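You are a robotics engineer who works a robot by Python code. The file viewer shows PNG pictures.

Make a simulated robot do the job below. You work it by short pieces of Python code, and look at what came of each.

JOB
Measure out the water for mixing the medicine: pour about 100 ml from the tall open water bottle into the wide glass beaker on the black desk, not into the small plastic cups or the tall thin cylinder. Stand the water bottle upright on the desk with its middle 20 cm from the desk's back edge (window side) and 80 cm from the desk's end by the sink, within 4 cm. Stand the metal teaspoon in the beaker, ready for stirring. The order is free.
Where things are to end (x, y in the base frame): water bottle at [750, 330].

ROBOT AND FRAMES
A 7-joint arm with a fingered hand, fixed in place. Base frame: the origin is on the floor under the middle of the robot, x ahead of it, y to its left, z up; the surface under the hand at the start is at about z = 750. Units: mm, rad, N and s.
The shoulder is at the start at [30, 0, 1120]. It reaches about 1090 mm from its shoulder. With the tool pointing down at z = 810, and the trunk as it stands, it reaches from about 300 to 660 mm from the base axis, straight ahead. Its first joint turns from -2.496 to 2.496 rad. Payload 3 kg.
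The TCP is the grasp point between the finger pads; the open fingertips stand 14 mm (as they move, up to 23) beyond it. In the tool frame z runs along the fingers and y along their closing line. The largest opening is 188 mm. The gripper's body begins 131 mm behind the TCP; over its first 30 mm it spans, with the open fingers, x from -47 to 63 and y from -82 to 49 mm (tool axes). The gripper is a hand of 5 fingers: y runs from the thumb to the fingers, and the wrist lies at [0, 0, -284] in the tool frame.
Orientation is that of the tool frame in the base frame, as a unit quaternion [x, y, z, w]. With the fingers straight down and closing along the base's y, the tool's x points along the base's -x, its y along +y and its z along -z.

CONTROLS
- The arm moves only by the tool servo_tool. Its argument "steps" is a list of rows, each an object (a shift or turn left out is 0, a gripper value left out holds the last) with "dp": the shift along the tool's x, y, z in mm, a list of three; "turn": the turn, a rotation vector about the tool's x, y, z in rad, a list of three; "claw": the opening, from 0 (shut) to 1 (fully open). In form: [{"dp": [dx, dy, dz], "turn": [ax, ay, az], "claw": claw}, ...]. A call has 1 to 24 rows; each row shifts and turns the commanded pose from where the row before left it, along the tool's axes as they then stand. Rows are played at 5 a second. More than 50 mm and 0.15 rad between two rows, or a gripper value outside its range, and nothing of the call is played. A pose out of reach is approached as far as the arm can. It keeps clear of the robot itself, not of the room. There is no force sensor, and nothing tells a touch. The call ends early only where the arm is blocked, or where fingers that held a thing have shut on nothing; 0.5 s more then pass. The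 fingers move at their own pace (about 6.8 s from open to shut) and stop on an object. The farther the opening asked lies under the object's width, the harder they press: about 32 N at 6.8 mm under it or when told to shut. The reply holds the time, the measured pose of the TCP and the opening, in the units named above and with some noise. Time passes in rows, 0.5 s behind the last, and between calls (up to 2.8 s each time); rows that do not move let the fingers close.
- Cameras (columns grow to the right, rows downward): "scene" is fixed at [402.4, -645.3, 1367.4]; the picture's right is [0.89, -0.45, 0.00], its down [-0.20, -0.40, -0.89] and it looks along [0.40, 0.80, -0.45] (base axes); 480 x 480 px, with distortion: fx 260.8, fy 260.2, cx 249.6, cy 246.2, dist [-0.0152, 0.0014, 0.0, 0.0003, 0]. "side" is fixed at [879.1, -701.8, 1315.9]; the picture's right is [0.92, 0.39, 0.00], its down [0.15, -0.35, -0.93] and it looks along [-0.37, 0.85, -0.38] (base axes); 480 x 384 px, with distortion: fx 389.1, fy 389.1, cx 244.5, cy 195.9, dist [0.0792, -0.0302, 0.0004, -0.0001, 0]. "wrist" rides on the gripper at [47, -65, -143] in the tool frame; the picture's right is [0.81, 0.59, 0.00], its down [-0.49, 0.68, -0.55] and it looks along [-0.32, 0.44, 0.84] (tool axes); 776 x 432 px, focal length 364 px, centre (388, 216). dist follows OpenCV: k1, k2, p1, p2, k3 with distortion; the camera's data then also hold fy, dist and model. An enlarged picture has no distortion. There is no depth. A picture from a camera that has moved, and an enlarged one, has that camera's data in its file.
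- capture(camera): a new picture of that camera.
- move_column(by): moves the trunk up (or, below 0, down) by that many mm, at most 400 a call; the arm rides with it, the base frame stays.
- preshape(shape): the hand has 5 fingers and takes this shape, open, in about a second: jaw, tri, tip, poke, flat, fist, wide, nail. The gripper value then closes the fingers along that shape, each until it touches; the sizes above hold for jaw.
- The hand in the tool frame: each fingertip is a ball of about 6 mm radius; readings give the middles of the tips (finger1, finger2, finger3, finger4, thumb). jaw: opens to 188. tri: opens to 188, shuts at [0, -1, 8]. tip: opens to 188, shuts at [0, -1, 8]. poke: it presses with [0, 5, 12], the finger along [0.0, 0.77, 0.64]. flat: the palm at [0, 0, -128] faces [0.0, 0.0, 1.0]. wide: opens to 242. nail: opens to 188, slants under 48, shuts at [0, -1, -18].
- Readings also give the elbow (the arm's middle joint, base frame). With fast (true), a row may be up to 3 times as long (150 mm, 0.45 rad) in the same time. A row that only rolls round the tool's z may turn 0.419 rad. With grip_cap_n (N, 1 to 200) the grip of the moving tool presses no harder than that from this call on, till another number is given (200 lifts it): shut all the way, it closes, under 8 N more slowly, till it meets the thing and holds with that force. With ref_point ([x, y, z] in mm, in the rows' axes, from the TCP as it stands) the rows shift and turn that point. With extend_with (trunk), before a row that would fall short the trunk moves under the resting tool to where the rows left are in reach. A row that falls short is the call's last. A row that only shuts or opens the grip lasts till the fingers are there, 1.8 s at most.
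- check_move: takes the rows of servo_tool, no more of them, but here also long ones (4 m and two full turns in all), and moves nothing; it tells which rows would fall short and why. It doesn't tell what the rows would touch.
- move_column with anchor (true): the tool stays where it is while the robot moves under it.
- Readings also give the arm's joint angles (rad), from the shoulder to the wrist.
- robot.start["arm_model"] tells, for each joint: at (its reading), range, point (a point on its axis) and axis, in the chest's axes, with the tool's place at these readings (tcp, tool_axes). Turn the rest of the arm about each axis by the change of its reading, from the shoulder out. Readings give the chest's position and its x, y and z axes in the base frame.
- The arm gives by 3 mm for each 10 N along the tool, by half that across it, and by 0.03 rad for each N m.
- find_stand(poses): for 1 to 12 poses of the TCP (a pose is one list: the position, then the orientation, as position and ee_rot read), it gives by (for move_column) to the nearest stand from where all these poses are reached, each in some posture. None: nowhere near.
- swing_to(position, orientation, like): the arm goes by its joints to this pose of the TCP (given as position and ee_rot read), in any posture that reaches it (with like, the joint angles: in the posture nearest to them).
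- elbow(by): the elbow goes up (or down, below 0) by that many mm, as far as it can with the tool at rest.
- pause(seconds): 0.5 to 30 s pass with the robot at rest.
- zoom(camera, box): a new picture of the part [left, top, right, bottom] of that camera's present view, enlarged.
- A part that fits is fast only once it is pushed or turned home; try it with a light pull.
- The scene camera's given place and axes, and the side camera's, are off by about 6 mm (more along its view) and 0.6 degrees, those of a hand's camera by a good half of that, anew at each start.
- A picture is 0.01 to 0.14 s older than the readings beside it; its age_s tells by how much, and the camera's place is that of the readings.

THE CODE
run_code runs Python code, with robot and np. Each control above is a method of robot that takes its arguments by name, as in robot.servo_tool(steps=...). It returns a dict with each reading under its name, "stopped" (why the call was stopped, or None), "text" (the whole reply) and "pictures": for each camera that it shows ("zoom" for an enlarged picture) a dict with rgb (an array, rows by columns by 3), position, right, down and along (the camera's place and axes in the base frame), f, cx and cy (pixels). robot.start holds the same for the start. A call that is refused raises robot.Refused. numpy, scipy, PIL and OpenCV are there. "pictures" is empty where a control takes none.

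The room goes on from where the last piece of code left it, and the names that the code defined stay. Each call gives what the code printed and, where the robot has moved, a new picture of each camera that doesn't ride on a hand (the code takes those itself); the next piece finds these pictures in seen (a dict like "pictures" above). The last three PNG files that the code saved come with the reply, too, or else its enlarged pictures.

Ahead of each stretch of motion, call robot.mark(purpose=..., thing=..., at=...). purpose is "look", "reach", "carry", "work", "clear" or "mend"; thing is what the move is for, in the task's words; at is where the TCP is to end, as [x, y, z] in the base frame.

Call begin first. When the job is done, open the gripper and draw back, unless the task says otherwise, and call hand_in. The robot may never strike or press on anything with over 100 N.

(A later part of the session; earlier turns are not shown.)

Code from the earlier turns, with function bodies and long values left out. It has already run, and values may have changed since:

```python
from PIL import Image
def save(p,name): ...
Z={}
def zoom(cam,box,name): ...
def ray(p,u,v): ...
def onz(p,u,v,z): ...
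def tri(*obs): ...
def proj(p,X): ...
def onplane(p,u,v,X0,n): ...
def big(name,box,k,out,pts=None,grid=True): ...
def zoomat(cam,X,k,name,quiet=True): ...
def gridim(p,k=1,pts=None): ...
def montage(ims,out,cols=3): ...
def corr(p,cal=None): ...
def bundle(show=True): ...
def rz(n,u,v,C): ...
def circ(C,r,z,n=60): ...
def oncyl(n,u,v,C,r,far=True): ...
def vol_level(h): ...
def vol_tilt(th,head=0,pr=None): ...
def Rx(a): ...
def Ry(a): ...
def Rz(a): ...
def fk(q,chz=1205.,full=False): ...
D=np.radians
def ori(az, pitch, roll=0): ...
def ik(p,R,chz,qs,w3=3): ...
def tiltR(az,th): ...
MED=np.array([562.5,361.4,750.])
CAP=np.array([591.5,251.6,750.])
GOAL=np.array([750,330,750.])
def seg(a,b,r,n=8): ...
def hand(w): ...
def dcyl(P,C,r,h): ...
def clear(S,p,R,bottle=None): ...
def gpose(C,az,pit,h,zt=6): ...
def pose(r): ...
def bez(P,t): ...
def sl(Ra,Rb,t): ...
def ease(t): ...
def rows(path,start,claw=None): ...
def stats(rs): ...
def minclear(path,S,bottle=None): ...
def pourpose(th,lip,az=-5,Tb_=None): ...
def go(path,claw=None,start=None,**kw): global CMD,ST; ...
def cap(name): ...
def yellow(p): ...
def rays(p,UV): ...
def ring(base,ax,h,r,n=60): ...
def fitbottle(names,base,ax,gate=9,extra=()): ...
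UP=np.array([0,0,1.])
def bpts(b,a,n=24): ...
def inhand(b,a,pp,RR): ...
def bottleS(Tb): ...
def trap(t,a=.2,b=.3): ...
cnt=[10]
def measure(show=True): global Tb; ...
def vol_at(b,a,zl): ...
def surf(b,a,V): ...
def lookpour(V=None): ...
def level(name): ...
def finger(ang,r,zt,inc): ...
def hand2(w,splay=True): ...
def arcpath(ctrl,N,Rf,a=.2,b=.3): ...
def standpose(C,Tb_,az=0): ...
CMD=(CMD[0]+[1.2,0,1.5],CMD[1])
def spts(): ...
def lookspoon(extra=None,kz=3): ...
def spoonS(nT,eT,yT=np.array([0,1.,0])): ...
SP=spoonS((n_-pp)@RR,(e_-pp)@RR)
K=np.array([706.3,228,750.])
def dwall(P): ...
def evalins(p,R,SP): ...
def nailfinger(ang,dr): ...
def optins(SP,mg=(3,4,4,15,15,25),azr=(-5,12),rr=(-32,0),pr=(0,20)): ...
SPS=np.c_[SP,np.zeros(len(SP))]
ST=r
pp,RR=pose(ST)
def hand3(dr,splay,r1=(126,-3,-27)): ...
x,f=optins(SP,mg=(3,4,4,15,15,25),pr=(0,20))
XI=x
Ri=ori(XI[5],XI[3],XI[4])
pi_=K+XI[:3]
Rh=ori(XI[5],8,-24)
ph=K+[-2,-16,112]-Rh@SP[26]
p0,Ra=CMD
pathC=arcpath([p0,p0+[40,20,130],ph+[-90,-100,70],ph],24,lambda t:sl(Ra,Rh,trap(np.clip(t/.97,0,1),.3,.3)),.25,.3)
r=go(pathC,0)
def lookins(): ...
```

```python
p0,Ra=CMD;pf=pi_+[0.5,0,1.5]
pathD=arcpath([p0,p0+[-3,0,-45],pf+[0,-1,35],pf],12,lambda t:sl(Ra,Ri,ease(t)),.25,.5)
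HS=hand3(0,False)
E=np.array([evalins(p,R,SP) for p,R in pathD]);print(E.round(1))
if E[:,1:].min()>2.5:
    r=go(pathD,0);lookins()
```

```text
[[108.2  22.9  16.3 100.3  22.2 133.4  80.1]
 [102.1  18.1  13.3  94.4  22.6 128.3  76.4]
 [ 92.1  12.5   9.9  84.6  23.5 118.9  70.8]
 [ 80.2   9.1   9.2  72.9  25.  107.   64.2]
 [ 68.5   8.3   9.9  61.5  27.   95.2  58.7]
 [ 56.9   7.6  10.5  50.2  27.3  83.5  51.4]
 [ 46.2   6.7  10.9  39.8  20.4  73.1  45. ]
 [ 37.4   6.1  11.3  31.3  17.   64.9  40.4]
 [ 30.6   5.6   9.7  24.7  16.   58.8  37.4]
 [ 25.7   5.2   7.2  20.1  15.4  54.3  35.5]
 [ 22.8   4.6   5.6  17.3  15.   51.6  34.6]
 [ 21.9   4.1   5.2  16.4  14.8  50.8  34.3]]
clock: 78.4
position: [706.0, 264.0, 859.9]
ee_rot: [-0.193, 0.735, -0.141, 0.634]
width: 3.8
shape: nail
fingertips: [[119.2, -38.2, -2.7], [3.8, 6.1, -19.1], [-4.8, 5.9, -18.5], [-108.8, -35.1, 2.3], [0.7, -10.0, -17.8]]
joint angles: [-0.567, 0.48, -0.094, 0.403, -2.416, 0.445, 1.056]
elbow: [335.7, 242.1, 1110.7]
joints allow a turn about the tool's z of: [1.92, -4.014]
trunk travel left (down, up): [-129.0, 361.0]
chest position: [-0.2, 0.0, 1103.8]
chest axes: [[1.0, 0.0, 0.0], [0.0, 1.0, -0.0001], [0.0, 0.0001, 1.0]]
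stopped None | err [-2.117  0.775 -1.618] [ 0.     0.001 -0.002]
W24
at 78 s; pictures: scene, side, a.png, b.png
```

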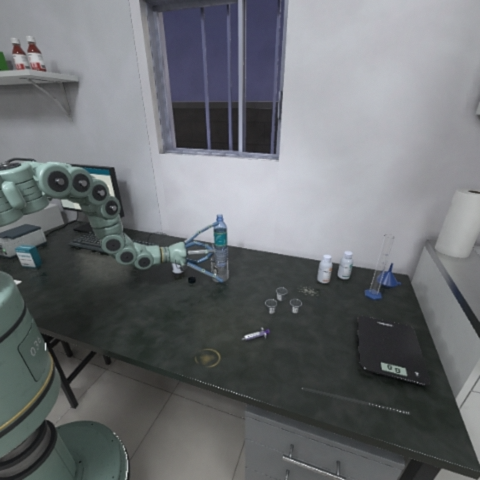

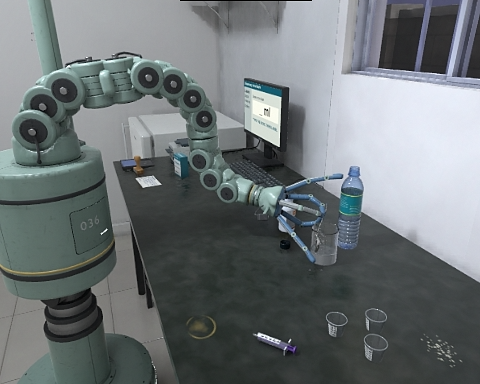

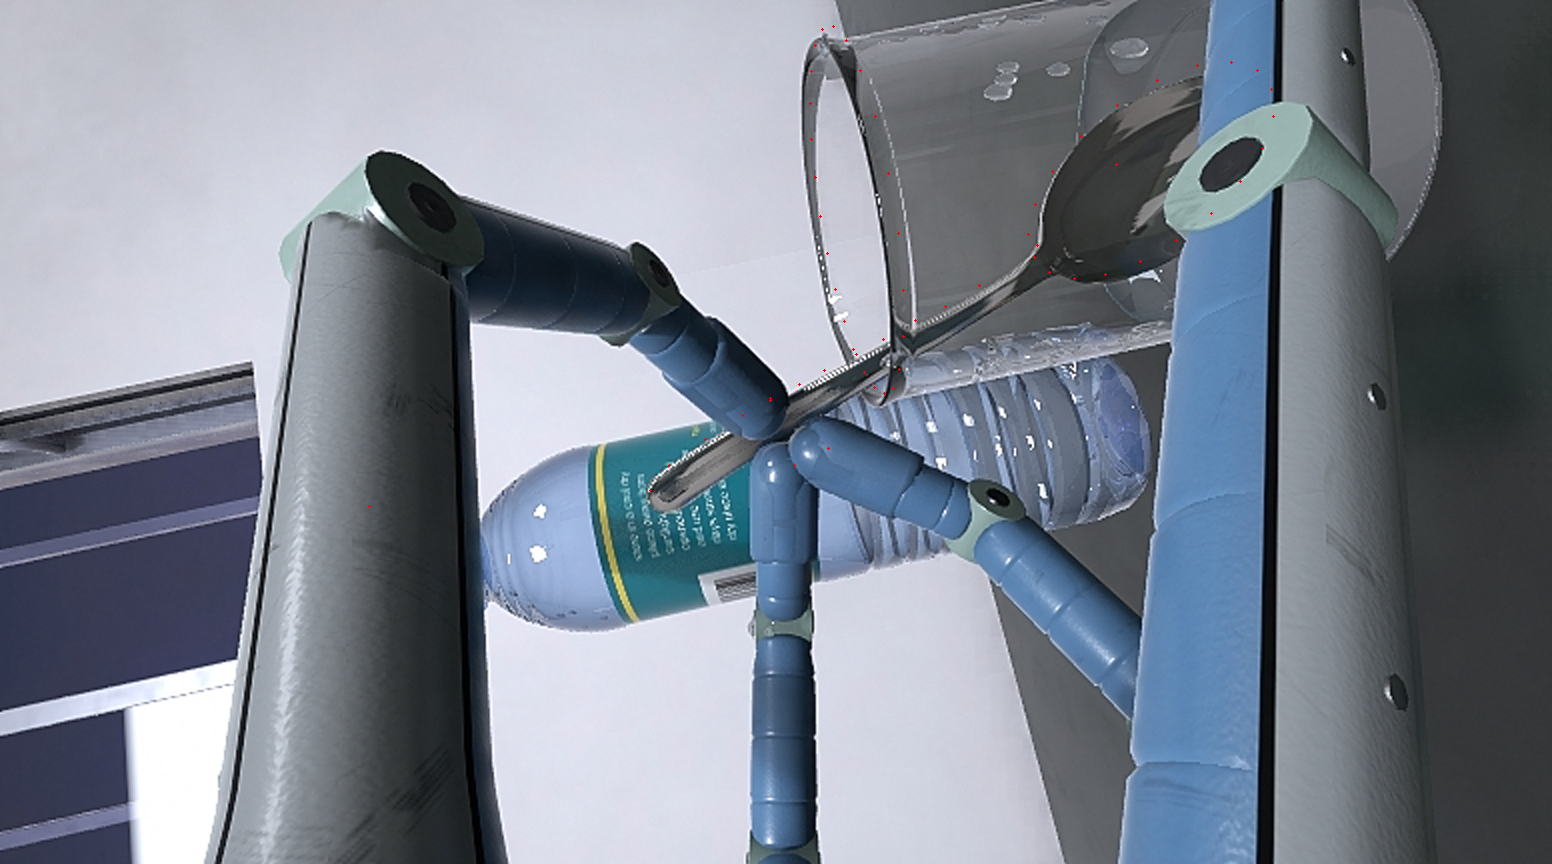

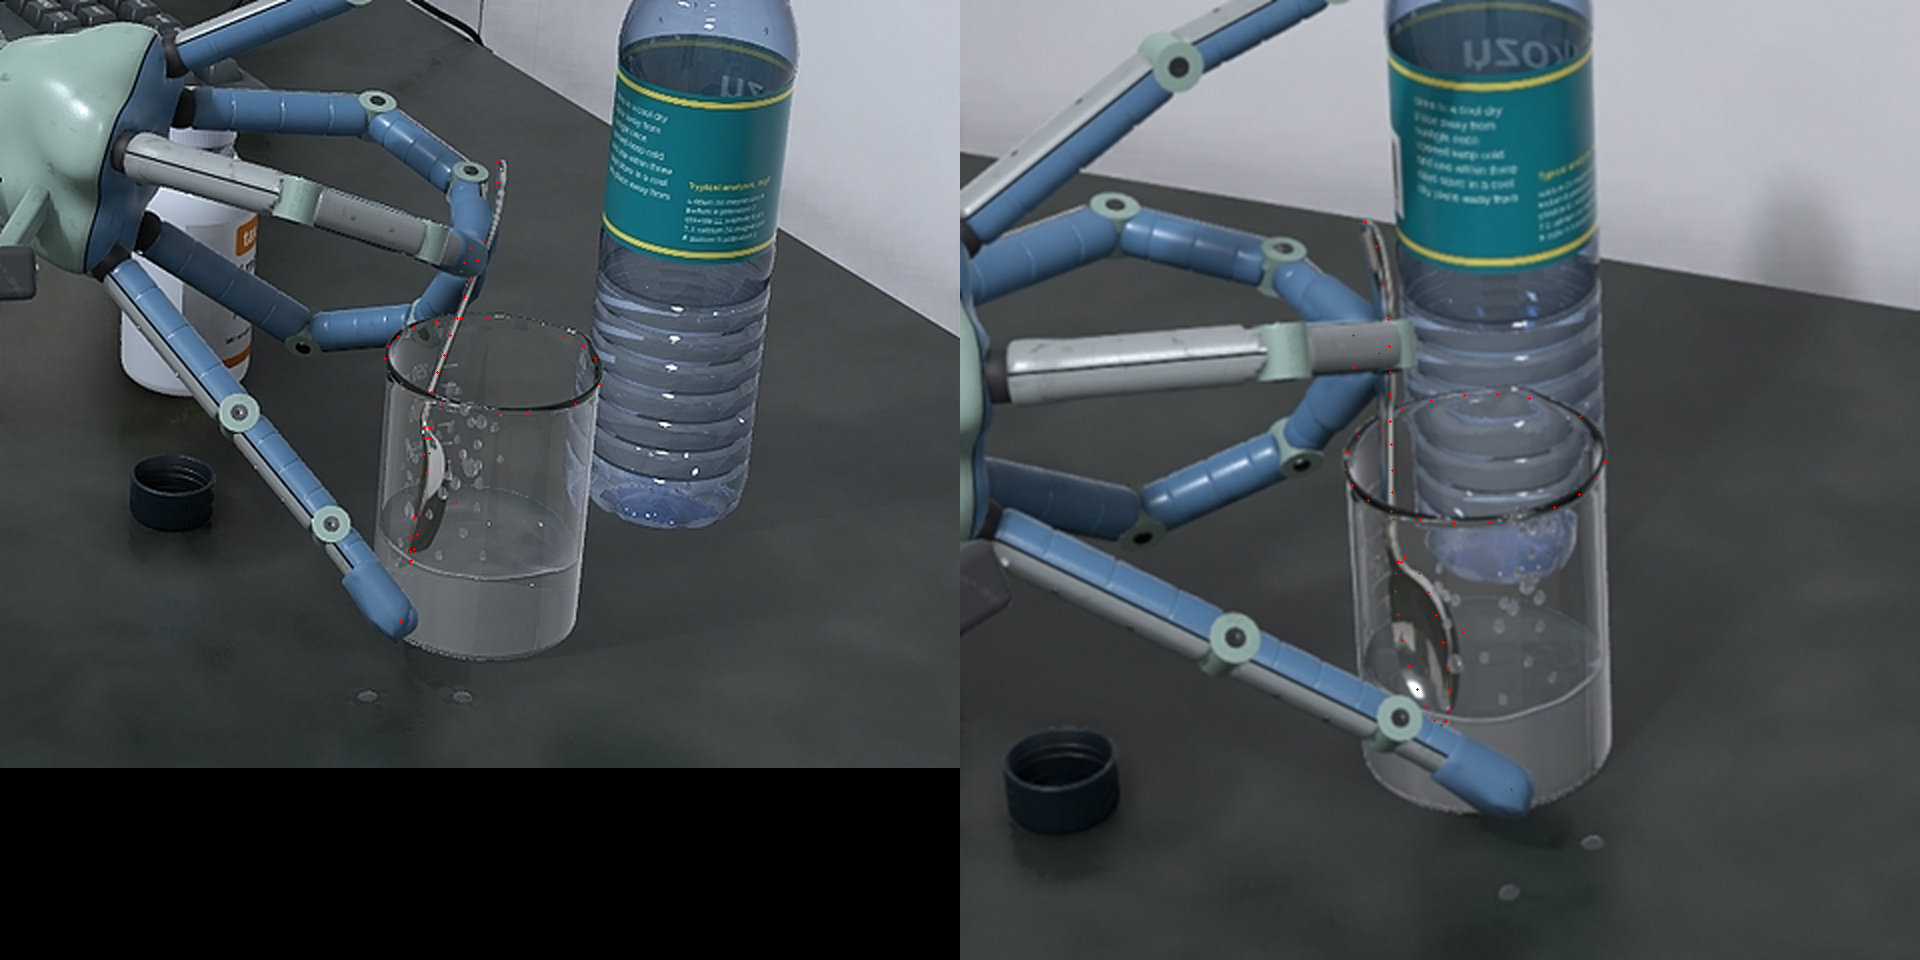

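```python
pend=np.array([570,235,985.])
robot.mark(purpose='clear',thing='metal teaspoon',at=[float(v) for v in pend])
r=go([CMD]*2,22/188)
lookins()
```

```text
clock: 80.1
position: [706.0, 264.0, 859.9]
ee_rot: [-0.192, 0.736, -0.141, 0.634]
width: 21.7
shape: nail
fingertips: [[138.4, -45.2, -17.5], [9.5, 13.9, -17.8], [-9.9, 13.5, -18.1], [-135.8, -43.6, -15.4], [-0.3, -16.8, -18.5]]
joint angles: [-0.567, 0.48, -0.094, 0.403, -2.417, 0.443, 1.056]
elbow: [335.7, 242.1, 1110.7]
joints allow a turn about the tool's z of: [1.92, -4.014]
trunk travel left (down, up): [-129.0, 361.0]
chest position: [-0.2, 0.0, 1103.8]
chest axes: [[1.0, 0.0, 0.0], [0.0, 1.0, 0.0], [0.0, 0.0, 1.0]]
stopped None | err [-2.117  0.775 -1.618] [ 0.002  0.002 -0.004]
W25
at 80 s; pictures: scene, side, a.png, b.png
```

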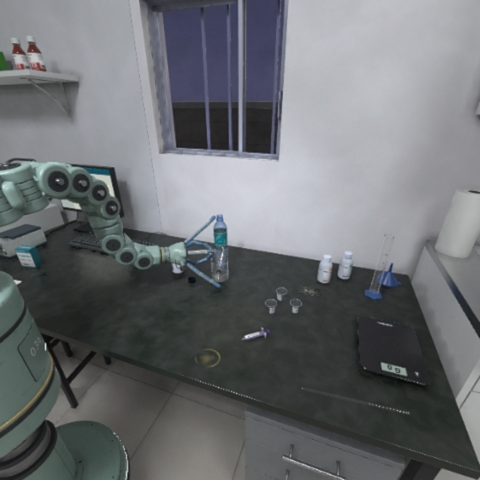

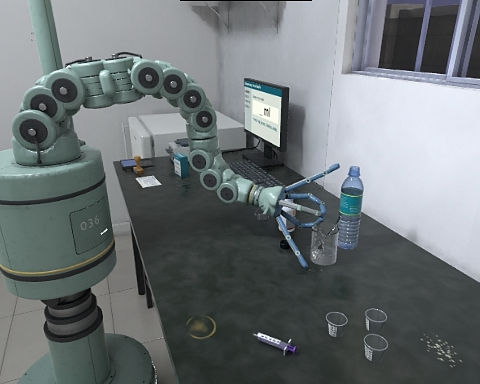

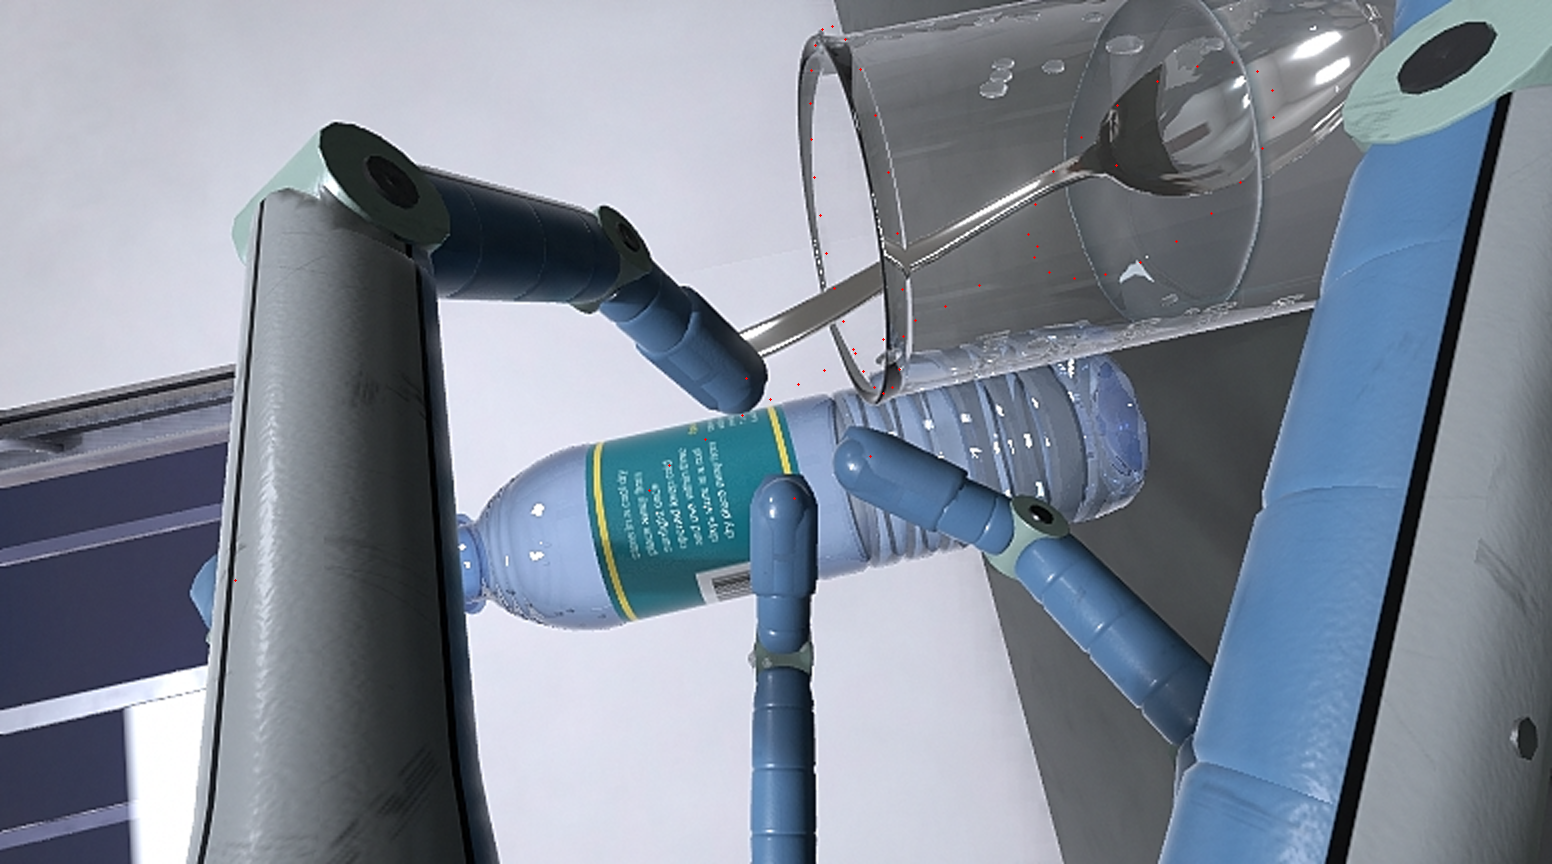

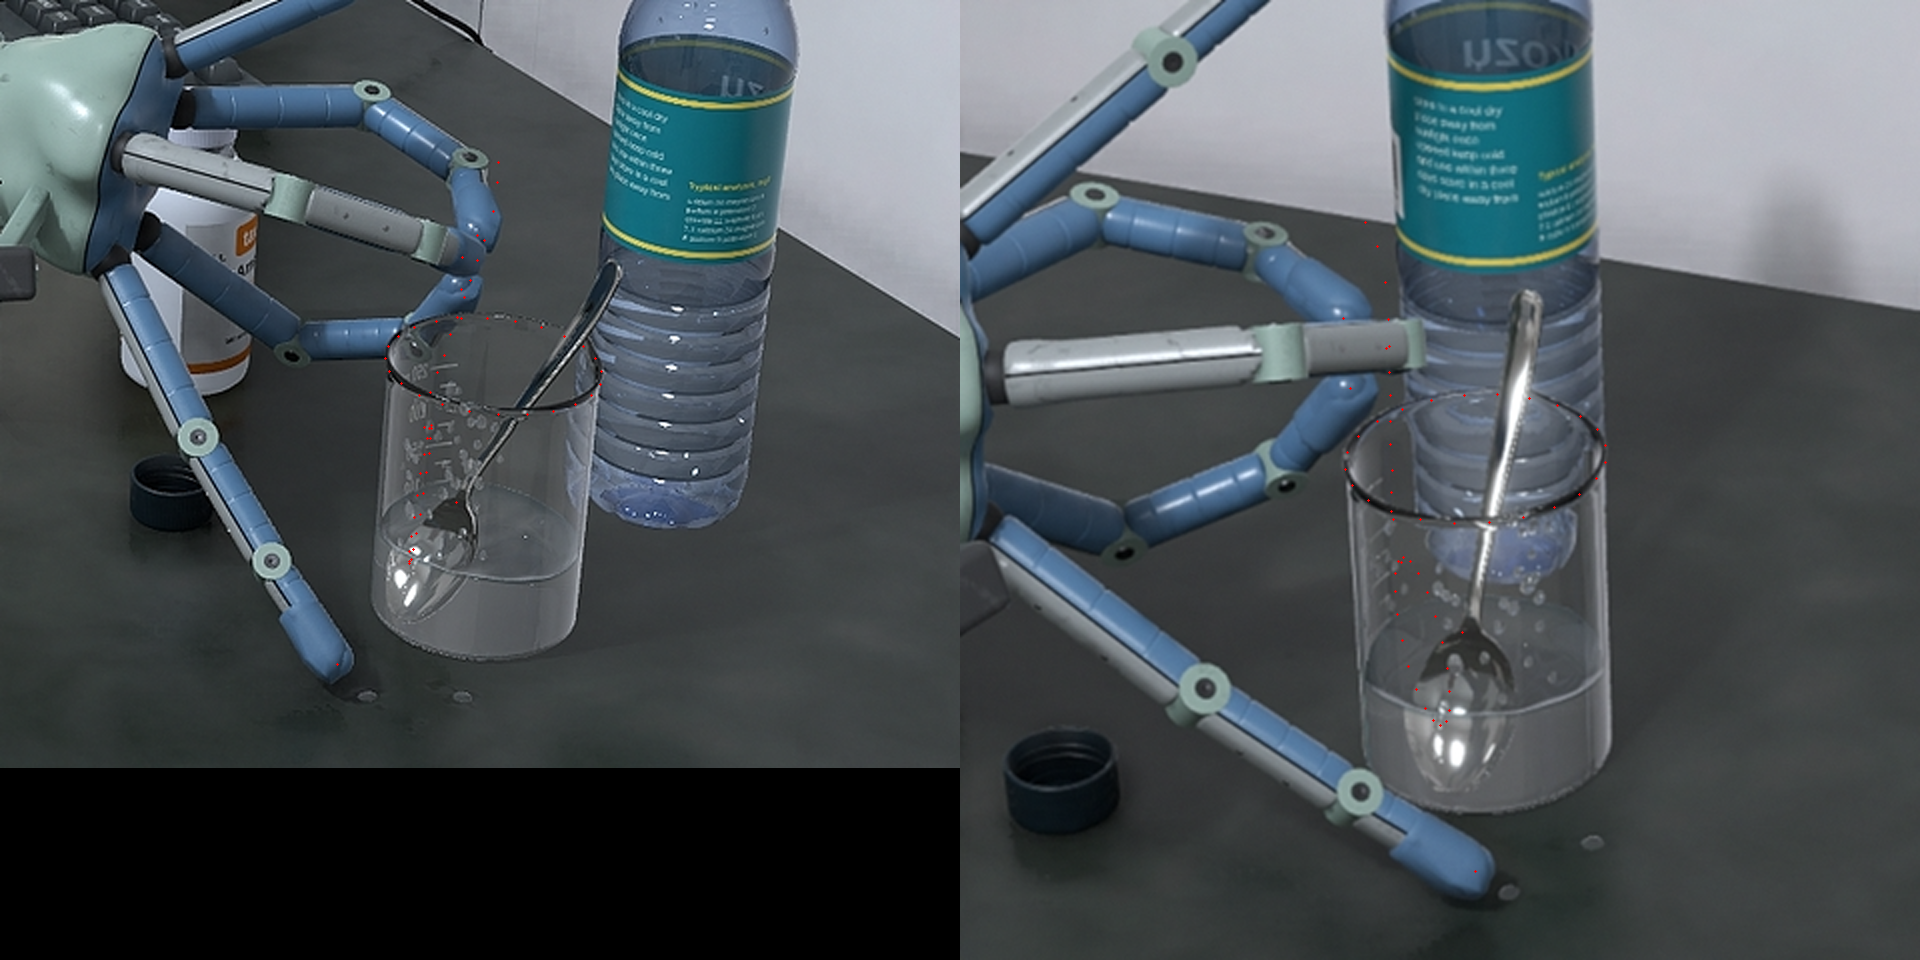

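```python
p0,Ra=CMD;Re=ori(3,22,-15)
pathE=arcpath([p0,p0+[-40,2,40],pend],10,lambda t:sl(Ra,Re,ease((t-.25)/.75)),.35,.35)
HS=hand3(8,True);E=np.array([evalins(p,R,SP)[2:] for p,R in pathE]);print(E.round(1),stats(rows(pathE,CMD)),minclear(pathE[5:],hand2(188),GOAL))
ck=robot.check_move(steps=rows(pathE,CMD))['text'];print(ck)
if E.min()>4 and ck.startswith('every'):
    r=go(pathE,[22/188]*4+[1]*6)
    im=level('p9')
    zoomat('side',GOAL+[-40,-30,100],3.2,'f1');zoomat('scene',GOAL+[-40,-30,100],5.5,'f2')
    print(fitbottle(['f1','f2'],GOAL,UP))
    Image.fromarray(gridim(Z['p9'],2)).save('a.png')
    P=np.vstack([circ(MED,16,862.5,12),circ(CAP,15,764.5,12),circ(GOAL,12.7,986,12),circ(K,32.5,780.2,16)])
    montage([gridim(Z[k],2,proj(corr(k),P)) for k in ('f1','f2')],'b.png')
```

```text
[[  7.3   8.6  29.5  49.7  35.1]
 [ 15.8  17.3  40.1  53.1  37.1]
 [ 31.2  31.3  56.5  62.4  43.6]
 [ 54.3  48.8  76.8  80.   39.3]
 [ 79.7  66.1  97.8  90.8  40.2]
 [107.3  83.  118.7 103.1  56.2]
 [132.   99.4 138.9 120.8  79.8]
 [152.1 111.6 154.  136.4  97.9]
 [165.  118.9 163.5 146.7 108.8]
 [169.5 121.4 166.7 150.2 112.4]] (10, np.float64(28.9), np.float64(0.062)) {'desk': 83.0, 'med': 38.3, 'cap': 91.8, 'beaker': 84.7, 'kbd': 273.7, 'wall': 254.1, 'bottle': 86.2}
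every row is in reach
fingertips at the last pose, as now bent (base frame): [[510.0, 153.0, 879.0], [546.0, 245.0, 979.0], [553.0, 251.0, 997.0], [608.0, 230.0, 1122.0], [554.0, 218.0, 996.0]]
clock: 82.6
position: [568.1, 235.4, 985.8]
ee_rot: [-0.132, 0.82, -0.059, 0.554]
width: 170.1
shape: nail
fingertips: [[137.8, -45.3, -19.3], [57.0, 77.7, 7.8], [-56.9, 77.1, 8.8], [-137.4, -44.4, -16.9], [0.1, -97.7, 8.4]]
joint angles: [-0.808, 0.223, 0.003, 0.62, -2.393, 0.398, 1.306]
elbow: [241.4, 219.8, 1306.7]
joints allow a turn about the tool's z of: [2.269, -5.236]
trunk travel left (down, up): [-129.0, 361.0]
chest position: [-0.2, -0.2, 1104.5]
chest axes: [[1.0, 0.0, 0.0], [0.0, 1.0, 0.0003], [0.0, -0.0003, 1.0]]
stopped None | err [-1.9  0.4  0.8] [-0.004  0.005  0.003]
(array([749.345, 327.851, 750.711]), array([ 0.009, -0.006,  1.   ]), 0.25, [26, 90])
at 83 s; pictures: scene, side, a.png, b.png
```

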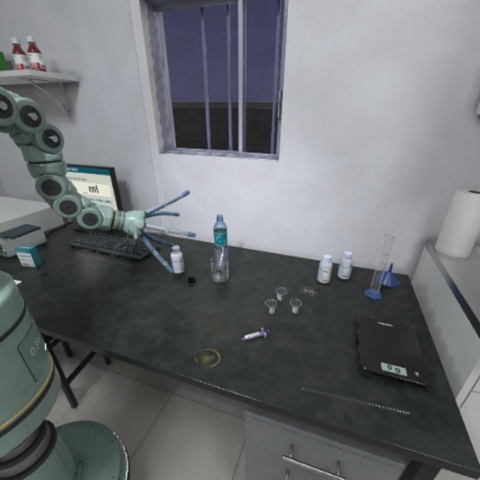

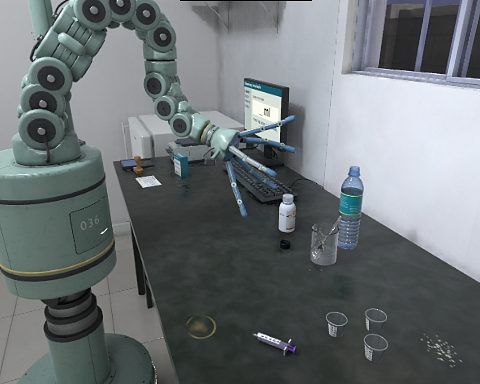

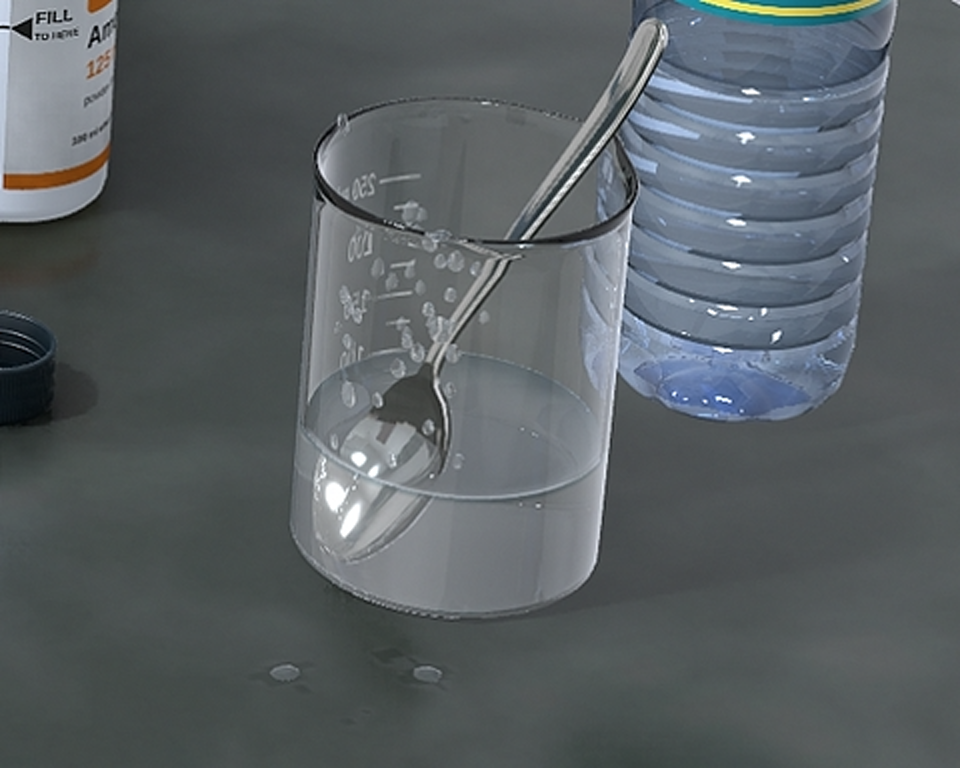

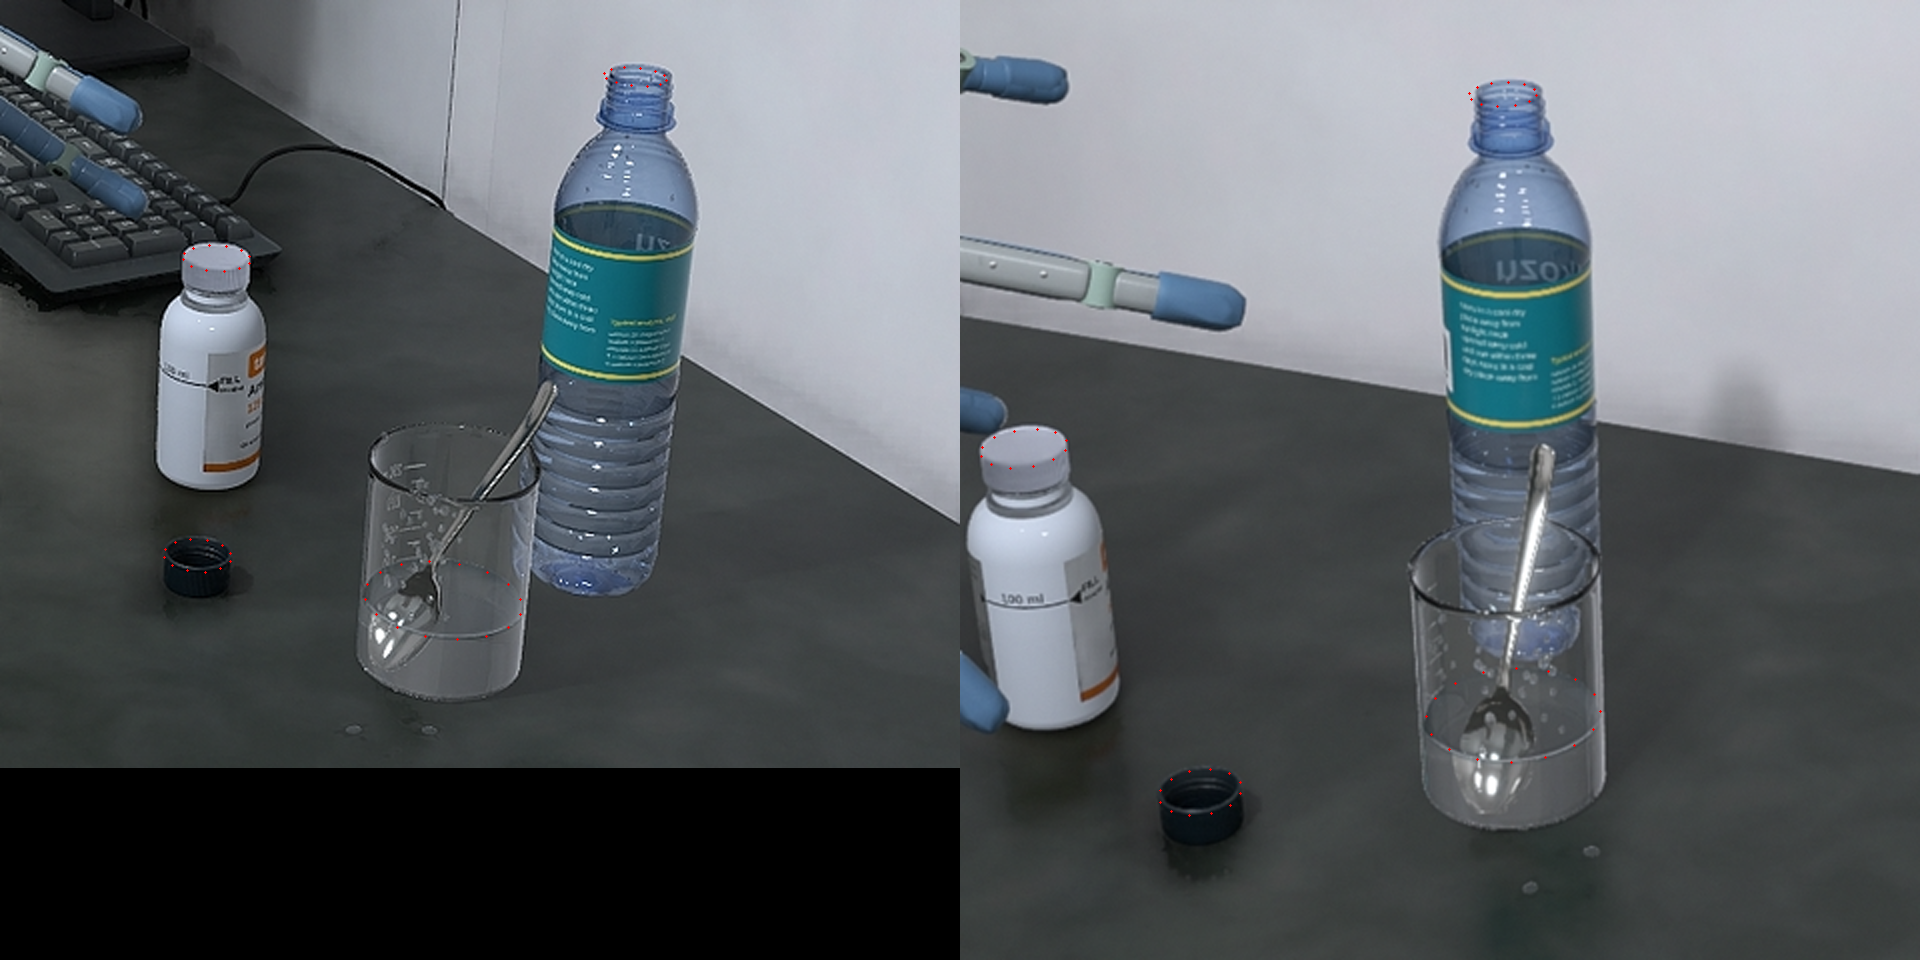

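Request:
hand_in()

```text
Handed in.
```

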